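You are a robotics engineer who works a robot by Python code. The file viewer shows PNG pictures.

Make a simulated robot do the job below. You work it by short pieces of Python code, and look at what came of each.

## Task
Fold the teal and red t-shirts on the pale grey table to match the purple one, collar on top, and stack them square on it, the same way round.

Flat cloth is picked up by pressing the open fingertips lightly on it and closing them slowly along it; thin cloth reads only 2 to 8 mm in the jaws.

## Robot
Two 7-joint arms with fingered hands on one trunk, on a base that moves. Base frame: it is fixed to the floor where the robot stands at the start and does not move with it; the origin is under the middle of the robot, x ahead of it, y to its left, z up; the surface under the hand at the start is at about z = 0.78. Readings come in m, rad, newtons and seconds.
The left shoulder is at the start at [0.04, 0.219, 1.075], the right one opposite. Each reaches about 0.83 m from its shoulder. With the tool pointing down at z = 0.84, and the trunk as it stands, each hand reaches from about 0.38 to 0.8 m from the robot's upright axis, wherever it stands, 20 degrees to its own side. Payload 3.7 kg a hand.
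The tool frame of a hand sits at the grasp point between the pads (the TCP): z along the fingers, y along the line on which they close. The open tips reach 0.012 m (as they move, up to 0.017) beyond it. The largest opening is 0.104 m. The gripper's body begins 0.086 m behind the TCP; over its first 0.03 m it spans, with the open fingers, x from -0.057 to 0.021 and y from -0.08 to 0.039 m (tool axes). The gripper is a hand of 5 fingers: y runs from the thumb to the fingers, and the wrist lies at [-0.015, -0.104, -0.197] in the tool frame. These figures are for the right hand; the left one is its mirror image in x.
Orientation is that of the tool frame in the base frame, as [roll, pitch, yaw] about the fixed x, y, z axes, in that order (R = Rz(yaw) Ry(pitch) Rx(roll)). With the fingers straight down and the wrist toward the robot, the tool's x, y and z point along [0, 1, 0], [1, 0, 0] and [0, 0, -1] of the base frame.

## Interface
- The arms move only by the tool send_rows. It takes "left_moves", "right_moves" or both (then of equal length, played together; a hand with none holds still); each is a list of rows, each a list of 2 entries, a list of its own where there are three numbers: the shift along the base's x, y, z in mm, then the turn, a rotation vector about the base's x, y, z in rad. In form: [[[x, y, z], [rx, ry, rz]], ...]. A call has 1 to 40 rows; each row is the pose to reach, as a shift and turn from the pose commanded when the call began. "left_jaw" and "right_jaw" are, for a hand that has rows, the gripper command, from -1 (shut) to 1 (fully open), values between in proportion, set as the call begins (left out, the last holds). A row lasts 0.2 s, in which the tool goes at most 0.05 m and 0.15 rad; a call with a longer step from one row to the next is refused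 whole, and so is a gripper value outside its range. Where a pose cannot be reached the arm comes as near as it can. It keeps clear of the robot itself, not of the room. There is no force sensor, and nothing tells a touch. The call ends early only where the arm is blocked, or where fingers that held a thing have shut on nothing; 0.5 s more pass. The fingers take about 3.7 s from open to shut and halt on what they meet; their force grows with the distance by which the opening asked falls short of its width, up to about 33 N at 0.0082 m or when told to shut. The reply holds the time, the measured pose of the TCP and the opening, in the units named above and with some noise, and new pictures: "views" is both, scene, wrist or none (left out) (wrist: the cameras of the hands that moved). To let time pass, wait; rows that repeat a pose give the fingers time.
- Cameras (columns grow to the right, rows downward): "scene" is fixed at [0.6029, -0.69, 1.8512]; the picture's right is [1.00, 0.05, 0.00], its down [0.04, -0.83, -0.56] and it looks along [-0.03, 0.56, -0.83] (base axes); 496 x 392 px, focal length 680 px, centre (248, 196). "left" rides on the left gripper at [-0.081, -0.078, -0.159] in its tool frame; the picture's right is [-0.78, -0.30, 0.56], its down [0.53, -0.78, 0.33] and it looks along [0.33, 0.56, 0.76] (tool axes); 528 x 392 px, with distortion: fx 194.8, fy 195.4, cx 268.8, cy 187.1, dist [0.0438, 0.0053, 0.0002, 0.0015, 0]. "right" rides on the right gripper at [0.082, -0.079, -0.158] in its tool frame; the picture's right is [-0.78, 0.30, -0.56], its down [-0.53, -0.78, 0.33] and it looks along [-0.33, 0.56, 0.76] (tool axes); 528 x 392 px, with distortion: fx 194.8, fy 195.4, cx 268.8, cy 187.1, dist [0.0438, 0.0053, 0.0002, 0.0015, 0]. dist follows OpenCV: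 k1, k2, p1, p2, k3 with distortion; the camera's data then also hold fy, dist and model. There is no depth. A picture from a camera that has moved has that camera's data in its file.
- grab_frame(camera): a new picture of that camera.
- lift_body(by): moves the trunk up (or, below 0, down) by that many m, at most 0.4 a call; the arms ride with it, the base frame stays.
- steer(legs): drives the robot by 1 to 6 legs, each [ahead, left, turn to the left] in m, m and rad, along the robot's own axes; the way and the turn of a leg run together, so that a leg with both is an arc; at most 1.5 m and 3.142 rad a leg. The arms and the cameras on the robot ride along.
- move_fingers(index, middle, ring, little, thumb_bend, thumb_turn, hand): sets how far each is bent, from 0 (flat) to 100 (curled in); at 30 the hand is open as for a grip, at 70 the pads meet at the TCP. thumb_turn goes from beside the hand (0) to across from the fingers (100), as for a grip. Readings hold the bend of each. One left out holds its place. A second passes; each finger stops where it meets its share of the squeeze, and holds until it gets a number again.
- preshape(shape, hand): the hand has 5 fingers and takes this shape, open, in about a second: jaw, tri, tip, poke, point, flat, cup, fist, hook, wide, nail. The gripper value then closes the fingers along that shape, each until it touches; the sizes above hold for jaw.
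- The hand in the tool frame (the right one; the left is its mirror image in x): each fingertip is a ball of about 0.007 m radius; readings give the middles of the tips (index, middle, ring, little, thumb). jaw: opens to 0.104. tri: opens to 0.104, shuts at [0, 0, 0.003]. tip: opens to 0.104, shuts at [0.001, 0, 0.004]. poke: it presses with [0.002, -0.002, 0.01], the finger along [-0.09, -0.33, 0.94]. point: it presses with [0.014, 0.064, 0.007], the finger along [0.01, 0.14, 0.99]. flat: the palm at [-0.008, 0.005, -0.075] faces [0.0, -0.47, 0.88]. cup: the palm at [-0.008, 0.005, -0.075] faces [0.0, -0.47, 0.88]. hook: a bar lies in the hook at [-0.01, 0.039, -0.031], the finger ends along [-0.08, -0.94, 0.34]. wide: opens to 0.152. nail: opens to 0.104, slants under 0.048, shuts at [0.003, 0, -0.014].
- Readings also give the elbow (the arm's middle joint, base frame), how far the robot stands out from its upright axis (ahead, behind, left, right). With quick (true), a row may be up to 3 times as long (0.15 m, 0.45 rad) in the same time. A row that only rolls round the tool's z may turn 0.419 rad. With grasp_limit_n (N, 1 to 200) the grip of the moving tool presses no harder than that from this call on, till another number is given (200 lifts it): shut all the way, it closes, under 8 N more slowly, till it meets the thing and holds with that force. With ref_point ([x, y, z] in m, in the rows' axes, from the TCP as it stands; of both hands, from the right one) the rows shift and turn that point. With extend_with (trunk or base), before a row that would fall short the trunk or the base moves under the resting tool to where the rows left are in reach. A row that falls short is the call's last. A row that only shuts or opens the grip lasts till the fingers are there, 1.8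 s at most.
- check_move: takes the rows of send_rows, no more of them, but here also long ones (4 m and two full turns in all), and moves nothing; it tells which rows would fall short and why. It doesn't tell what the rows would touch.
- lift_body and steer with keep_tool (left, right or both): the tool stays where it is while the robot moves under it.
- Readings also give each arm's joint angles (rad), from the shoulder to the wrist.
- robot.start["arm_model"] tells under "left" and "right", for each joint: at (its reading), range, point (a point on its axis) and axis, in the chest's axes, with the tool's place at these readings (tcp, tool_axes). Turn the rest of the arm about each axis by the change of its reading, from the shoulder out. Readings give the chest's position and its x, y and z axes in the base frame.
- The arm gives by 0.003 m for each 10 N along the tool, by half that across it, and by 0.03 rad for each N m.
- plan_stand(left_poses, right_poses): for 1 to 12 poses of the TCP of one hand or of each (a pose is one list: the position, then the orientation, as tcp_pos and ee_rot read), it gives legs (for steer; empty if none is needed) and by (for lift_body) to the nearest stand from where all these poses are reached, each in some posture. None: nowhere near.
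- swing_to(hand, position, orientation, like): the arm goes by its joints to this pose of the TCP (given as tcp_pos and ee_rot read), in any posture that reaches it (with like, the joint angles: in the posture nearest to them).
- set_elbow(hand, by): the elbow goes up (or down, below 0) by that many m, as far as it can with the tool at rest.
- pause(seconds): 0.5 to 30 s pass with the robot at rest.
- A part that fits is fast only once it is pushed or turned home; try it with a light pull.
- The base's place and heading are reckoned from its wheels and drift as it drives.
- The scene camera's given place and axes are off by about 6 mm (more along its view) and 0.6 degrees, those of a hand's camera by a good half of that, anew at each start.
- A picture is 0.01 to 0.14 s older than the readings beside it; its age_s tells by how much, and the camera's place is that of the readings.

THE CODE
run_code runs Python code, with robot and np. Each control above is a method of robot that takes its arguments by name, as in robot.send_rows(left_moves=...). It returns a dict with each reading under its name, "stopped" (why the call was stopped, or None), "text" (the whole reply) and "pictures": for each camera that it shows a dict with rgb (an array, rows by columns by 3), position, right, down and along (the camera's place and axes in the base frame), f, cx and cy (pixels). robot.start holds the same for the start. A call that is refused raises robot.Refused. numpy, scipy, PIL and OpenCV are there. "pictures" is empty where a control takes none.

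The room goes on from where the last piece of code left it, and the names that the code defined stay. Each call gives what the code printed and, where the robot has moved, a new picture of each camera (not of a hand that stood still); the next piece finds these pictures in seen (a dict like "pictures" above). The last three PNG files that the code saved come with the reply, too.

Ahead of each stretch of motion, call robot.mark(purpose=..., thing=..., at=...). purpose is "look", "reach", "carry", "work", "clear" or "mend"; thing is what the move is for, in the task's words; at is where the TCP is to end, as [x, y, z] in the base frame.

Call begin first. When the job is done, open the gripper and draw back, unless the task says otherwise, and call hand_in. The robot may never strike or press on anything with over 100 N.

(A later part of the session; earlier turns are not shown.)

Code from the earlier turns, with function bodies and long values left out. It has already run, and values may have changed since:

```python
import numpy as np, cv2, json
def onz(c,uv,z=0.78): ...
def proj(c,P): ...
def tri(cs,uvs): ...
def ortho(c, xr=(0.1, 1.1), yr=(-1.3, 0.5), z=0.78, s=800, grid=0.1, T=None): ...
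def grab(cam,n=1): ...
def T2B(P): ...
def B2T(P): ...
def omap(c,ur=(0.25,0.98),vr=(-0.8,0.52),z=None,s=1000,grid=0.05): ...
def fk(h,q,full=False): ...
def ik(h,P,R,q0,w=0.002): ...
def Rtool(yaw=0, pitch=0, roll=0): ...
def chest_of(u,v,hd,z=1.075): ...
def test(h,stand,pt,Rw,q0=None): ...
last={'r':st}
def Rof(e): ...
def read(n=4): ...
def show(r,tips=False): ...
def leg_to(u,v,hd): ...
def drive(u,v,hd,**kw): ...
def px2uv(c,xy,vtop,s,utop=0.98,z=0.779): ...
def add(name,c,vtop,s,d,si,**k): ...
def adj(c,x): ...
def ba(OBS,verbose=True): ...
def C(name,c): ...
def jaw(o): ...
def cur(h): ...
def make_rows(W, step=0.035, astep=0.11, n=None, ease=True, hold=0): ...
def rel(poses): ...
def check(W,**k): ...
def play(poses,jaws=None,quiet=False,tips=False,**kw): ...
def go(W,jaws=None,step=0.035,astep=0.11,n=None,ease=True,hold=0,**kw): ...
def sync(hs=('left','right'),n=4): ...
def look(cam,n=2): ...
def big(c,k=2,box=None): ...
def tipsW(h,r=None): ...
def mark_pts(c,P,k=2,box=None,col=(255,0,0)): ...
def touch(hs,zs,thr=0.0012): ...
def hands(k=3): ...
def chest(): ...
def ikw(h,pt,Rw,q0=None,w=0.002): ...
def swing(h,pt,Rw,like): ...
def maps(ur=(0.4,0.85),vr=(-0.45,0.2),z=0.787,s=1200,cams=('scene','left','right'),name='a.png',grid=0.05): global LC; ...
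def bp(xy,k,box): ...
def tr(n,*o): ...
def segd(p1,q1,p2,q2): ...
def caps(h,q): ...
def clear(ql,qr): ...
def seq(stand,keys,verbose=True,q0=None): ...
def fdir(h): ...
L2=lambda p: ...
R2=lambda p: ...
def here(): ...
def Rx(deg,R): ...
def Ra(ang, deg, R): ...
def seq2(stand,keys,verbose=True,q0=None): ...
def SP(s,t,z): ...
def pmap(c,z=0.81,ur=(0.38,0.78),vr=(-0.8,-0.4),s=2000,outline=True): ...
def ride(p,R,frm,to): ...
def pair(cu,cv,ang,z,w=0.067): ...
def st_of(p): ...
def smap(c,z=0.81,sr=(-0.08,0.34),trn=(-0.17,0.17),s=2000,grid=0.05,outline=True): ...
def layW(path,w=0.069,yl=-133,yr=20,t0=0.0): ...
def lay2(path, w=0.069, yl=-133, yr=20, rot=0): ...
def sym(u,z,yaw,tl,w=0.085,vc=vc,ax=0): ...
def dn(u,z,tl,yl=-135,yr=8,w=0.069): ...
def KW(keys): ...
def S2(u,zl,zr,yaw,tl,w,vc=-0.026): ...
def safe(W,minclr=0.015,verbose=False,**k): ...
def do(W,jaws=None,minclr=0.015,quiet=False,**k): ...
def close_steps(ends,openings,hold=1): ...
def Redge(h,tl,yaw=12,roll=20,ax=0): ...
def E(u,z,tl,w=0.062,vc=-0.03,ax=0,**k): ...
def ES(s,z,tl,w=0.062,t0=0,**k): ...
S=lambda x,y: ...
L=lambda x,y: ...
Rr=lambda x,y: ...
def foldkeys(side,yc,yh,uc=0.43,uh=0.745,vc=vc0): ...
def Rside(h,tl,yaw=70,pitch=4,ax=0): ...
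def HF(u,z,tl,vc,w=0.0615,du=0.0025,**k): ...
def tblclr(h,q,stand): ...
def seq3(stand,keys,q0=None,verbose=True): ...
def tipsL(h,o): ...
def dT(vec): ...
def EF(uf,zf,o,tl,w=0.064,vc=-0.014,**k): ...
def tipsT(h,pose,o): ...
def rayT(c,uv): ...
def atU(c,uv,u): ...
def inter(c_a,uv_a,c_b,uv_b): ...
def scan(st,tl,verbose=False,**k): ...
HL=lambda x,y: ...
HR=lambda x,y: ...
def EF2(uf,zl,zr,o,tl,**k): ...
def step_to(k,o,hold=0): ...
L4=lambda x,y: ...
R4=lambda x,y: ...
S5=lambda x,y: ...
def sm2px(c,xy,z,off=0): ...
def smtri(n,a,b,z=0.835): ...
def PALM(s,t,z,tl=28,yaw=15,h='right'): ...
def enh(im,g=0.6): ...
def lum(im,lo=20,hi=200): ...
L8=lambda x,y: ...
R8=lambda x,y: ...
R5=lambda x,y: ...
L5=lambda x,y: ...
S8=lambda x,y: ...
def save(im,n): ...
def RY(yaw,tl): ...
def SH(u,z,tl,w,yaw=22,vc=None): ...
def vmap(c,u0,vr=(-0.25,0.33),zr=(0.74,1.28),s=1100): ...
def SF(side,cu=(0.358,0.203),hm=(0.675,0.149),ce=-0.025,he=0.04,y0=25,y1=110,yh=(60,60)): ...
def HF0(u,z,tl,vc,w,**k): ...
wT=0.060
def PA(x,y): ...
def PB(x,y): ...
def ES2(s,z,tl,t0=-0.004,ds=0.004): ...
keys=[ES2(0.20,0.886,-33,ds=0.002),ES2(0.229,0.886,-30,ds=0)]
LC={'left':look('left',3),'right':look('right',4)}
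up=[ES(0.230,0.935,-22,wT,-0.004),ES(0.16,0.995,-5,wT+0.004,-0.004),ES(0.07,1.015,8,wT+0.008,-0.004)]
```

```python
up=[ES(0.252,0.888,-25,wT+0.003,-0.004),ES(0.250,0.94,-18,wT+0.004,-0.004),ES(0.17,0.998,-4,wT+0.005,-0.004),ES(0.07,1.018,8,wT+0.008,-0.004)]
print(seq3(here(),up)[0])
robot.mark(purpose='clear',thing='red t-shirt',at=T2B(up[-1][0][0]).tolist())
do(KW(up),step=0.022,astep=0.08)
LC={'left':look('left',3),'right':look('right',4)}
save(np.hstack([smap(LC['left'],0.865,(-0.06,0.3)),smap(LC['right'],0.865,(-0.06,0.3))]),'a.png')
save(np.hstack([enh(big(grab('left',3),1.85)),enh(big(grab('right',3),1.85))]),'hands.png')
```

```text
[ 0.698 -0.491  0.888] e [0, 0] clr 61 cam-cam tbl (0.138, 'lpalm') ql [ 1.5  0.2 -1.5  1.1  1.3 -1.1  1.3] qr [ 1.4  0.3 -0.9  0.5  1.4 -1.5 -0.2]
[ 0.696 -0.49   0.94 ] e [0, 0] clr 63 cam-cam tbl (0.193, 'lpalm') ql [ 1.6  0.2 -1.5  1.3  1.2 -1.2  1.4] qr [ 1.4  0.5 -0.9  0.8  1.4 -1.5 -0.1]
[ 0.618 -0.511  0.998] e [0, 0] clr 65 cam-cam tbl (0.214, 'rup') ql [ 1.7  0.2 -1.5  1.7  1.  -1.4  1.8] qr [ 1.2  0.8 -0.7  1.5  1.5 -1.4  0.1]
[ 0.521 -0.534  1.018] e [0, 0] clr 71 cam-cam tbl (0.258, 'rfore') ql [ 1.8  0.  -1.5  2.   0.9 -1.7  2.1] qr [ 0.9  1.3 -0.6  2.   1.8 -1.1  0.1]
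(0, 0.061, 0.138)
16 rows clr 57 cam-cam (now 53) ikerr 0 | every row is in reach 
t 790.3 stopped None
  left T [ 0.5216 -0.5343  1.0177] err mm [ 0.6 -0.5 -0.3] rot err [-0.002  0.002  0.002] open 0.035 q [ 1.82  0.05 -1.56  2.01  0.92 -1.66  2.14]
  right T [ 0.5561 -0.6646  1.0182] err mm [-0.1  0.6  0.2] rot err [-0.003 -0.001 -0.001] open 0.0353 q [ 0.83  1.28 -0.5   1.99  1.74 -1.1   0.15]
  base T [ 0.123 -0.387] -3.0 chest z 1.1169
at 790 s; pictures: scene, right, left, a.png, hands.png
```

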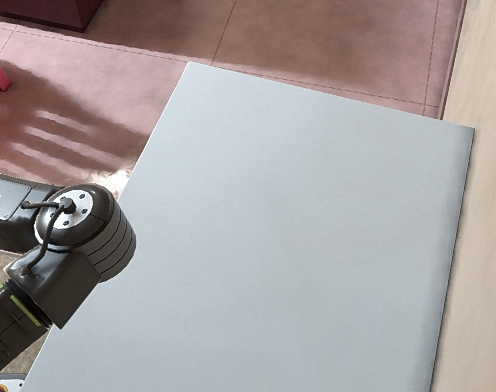

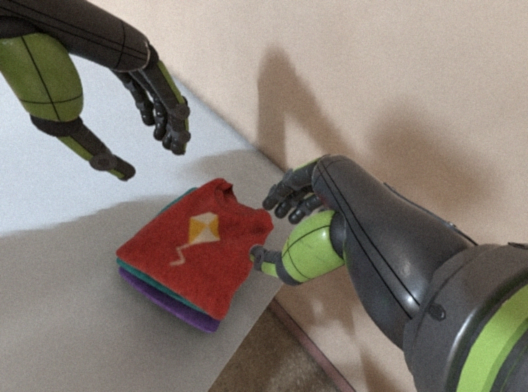

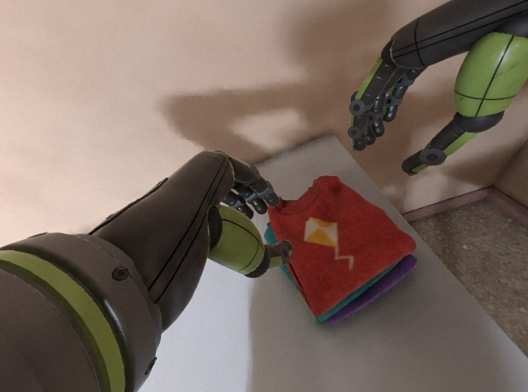

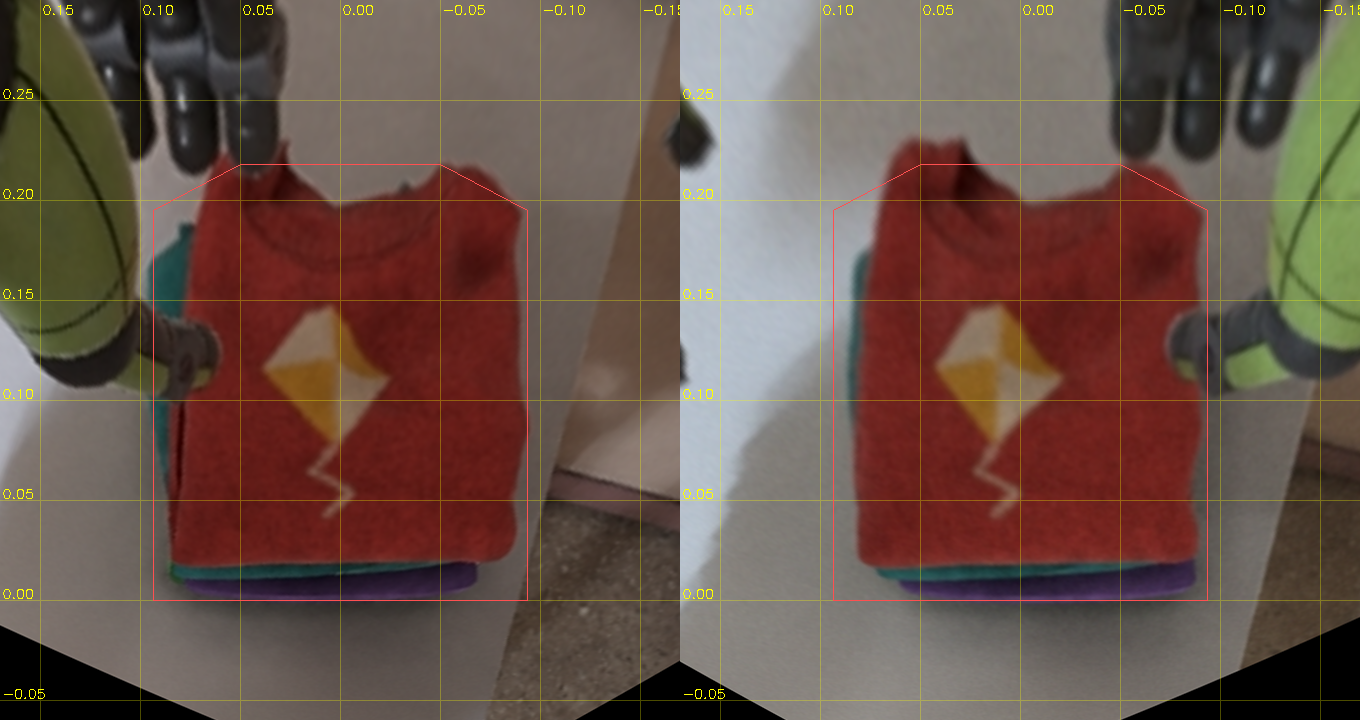

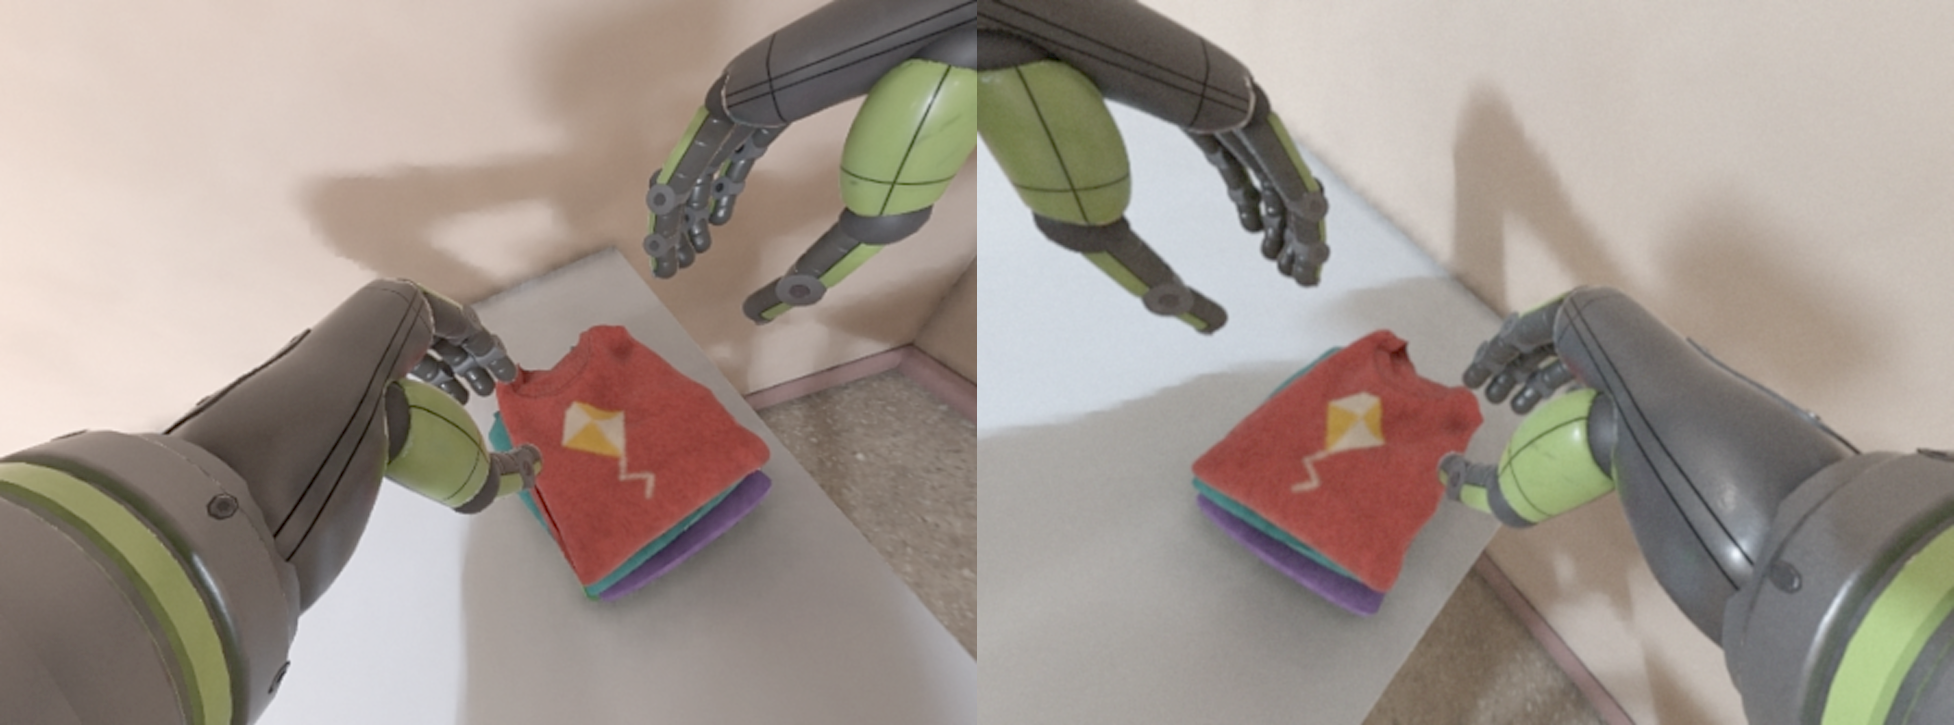

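```python
z=0.865
def T3(n,a,b): smtri(n,a,b,z)
save(np.hstack([enh(big(grab('left',5),5,(245,155,440,345))),enh(big(grab('right',6),5,(100,155,295,345)))]),'hands.png')
```

```text
at 790 s; pictures: hands.png
```

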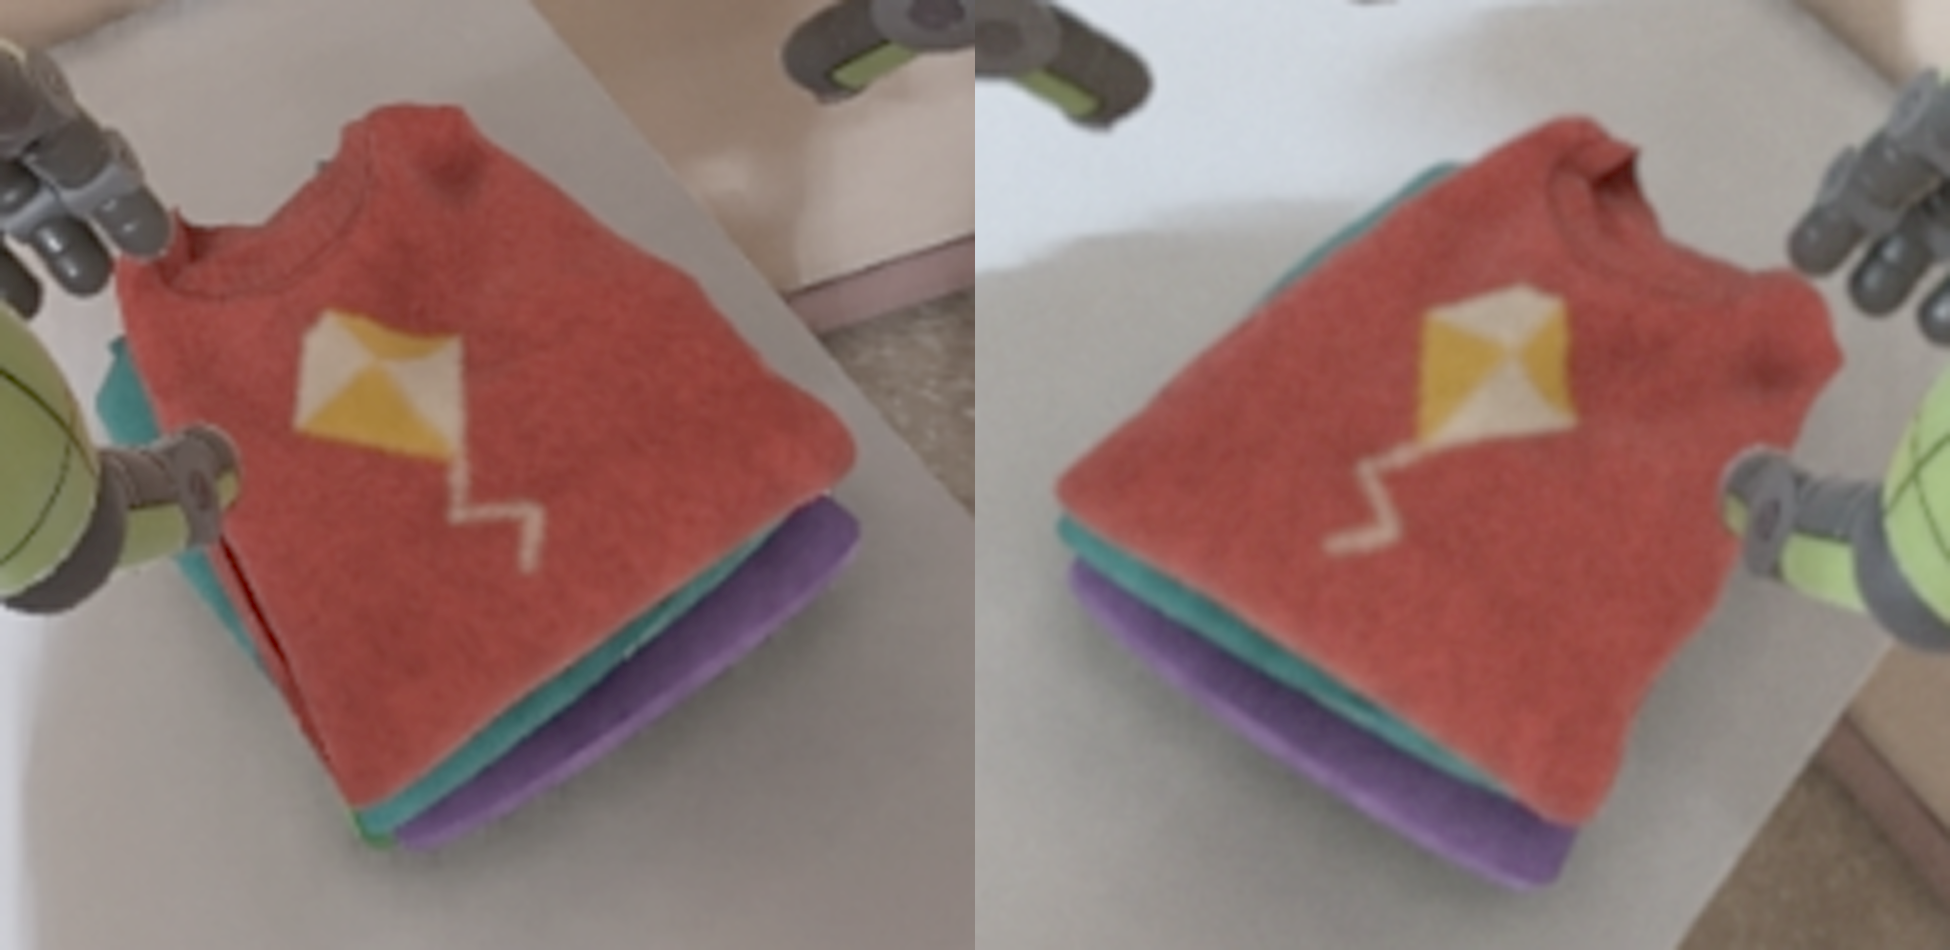

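```python
ca=C('left',grab('left',3)); cb=C('right',grab('right',3))
def PA(x,y): return bp((x,y),5,(245,155))
def PB(x,y): return bp((x-975,y),5,(100,155))
for n,a,b in [('red near-left',(357,808),(1056,490)),('red near-right',(853,462),(1580,822)),('red far-right shoulder',(462,106),(1842,358)),('red left collar tip',(178,208),(1640,148)),
              ('kite top',(328,312),(1560,298)),('kite x',(375,360),(1510,355)),('kite bottom',(458,462),(1418,450)),('tail end',(527,570),(1326,547)),
              ('teal near-left',(375,832),(1060,535)),('purple near-left',(415,850),(1072,590)),('purple near-right',(858,532),(1548,886))]:
    P,e=tri([ca,cb],[PA(*a),PB(*b)]); print('%-24s'%n,st_of(B2T(P)).round(3),np.round(np.array(e)*1000,1))
back=[E(0.46,1.02,14,0.085,-0.54,6),E(0.47,1.02,14,0.10,-0.46,-3)]
print(seq3(here(),back)[0])
```

```text
red near-left            [0.021 0.084 0.854] [0.2 0.2]
red near-right           [ 0.025 -0.087  0.849] [0.5 0.5]
red far-right shoulder   [ 0.191 -0.09   0.868] [0.5 0.5]
red left collar tip      [0.224 0.027 0.871] [1.1 1.1]
kite top                 [0.138 0.007 0.88 ] [0.9 0.9]
kite x                   [0.11  0.006 0.884] [0.4 0.4]
kite bottom              [0.068 0.007 0.886] [0.1 0.1]
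tail end                 [0.038 0.01  0.878] [0. 0.]
teal near-left           [0.019 0.084 0.828] [0.6 0.6]
purple near-left         [0.014 0.078 0.806] [0.9 0.9]
purple near-right        [ 0.018 -0.091  0.804] [0.3 0.3]
[ 0.451 -0.455  1.02 ] e [0, 2] clr 107 cam-cam tbl (0.273, 'lpalm') ql [ 1.9  0.2 -1.6  2.5  0.9 -1.7  2.2] qr [ 0.9  1.7 -0.7  2.5  1.6 -0.6  0.5]
[ 0.475 -0.36   1.02 ] e [34, 39] clr 140 cam-cam tbl (0.279, 'rup') ql [ 1.9  0.8 -1.6  2.5  1.  -1.2  1.7] qr [ 1.2  1.3 -0.9  2.5  1.3 -1.1  1. ]
(39, 0.107, 0.273)
at 790 s; pictures: none, as the robot has not moved
```

```python
k=E(0.495,1.03,12,0.085,-0.56,8)
robot.mark(purpose='clear',thing='stack of t-shirts',at=T2B((0.33,-0.33,1.03)).tolist())
do(KW([k]),jaws={'left':0.104,'right':0.104},step=0.012,astep=0.05,hold=3)
drive(-0.04,-0.25,-3)
save(np.hstack([enh(big(grab('left',3),1.85)),enh(big(grab('right',3),1.85))]),'hands.png')
LC={'left':look('left',3),'right':look('right',4)}
save(np.hstack([smap(LC['left'],0.865,(-0.06,0.3)),smap(LC['right'],0.865,(-0.06,0.3))]),'a.png')
print(last['r']['left_opening'],last['r']['right_opening'])
```

```text
11 rows clr 73 cam-cam (now 69) ikerr 0 | every row is in reach 
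t 793.2 stopped None
  left T [ 0.4828 -0.4768  1.0297] err mm [-0.4 -1.  -0.3] rot err [ 0.005 -0.004  0.004] open 0.099 q [ 1.85  0.22 -1.52  2.32  0.9  -1.69  2.13]
  right T [ 0.5066 -0.6438  1.0297] err mm [-0.2  0.4 -0.3] rot err [ 0.003 -0.002  0.002] open 0.0983 q [ 0.7   1.58 -0.45  2.29  1.69 -0.78  0.41]
  base T [ 0.123 -0.387] -3.0 chest z 1.117
t 795.5 stopped None
  left T [ 0.315  -0.3367  1.03  ] err mm [0. 0. 0.] rot err [0. 0. 0.] open 0.099 q [ 1.85  0.22 -1.52  2.32  0.9  -1.69  2.13]
  right T [ 0.3391 -0.5035  1.0305] err mm [0. 0. 0.] rot err [0. 0. 0.] open 0.0983 q [ 0.7   1.58 -0.45  2.29  1.69 -0.78  0.4 ]
  base T [-0.048 -0.247] -3.2 chest z 1.1169
0.099 0.0983
at 795 s; pictures: scene, right, left, hands.png, a.png
```

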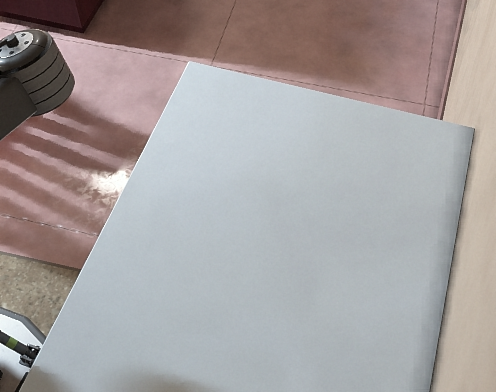

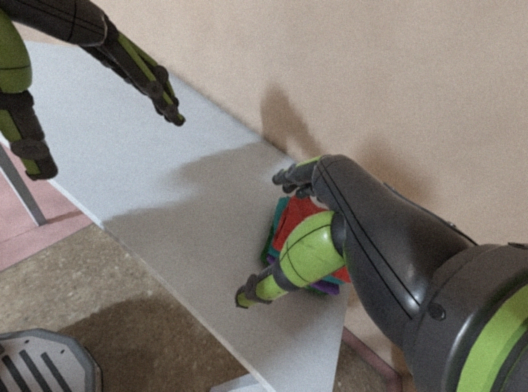

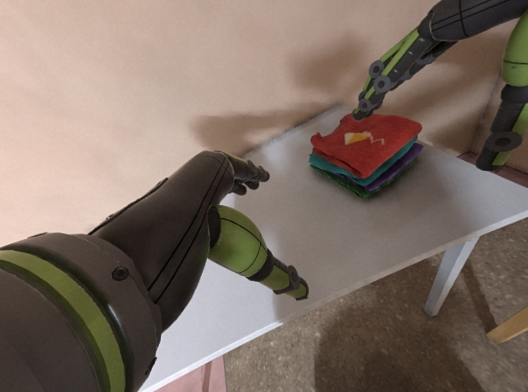

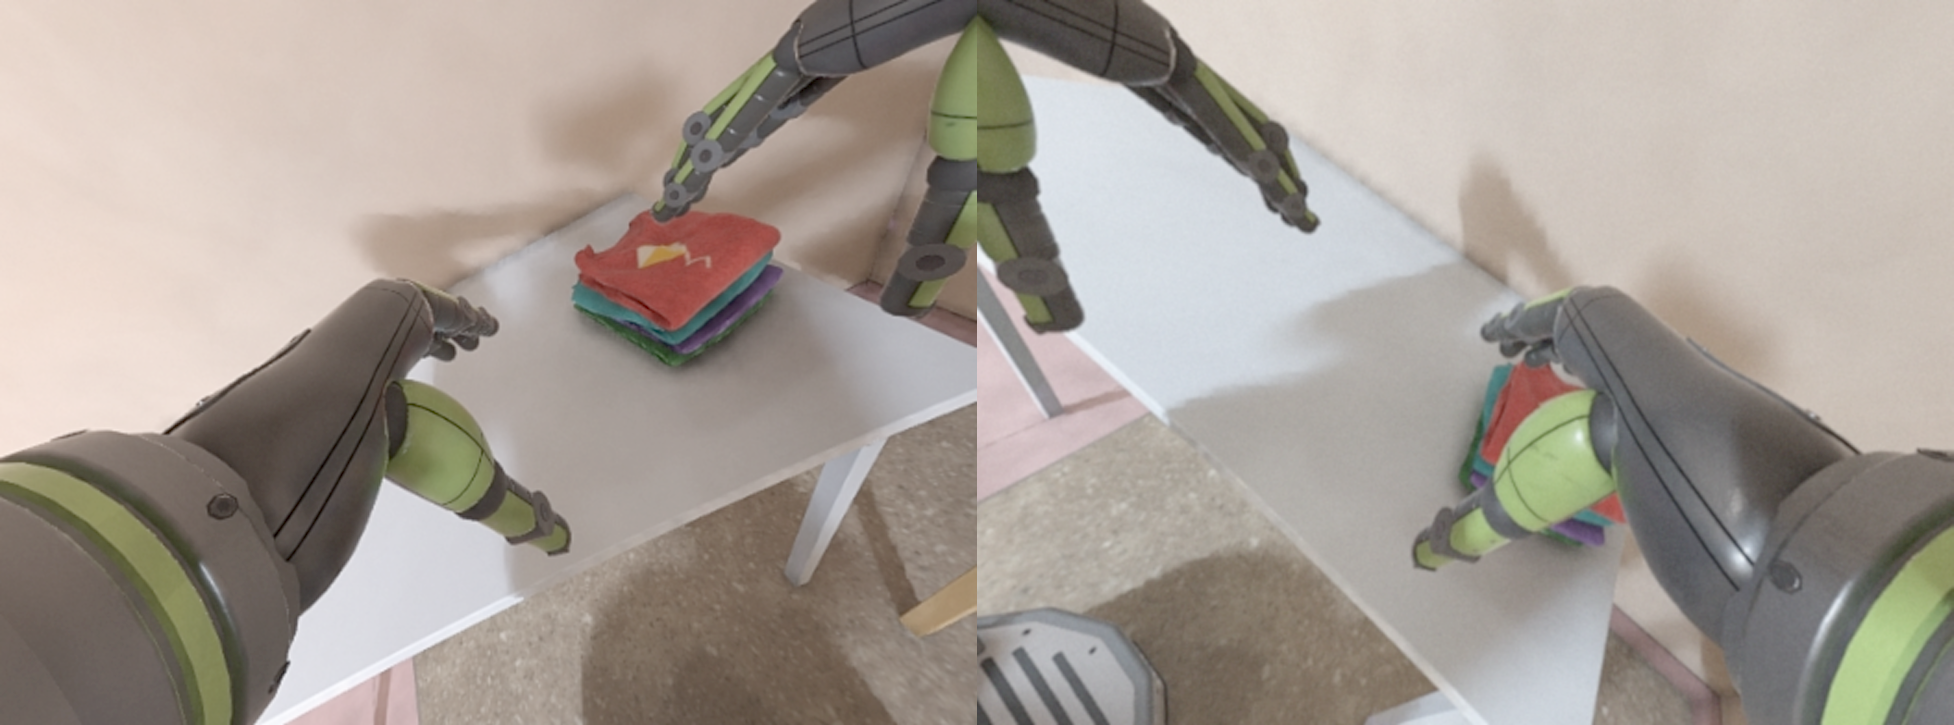

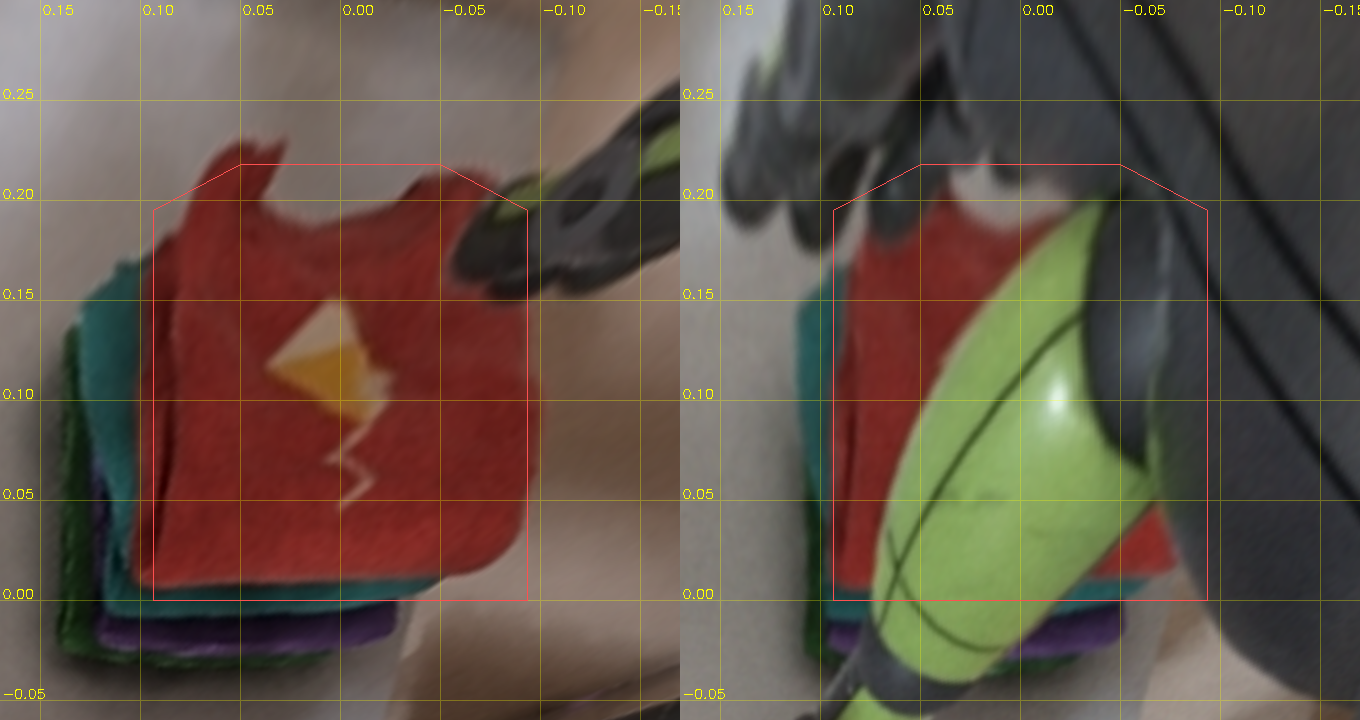

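Request:
hand_in()

```text
Handed in.
```

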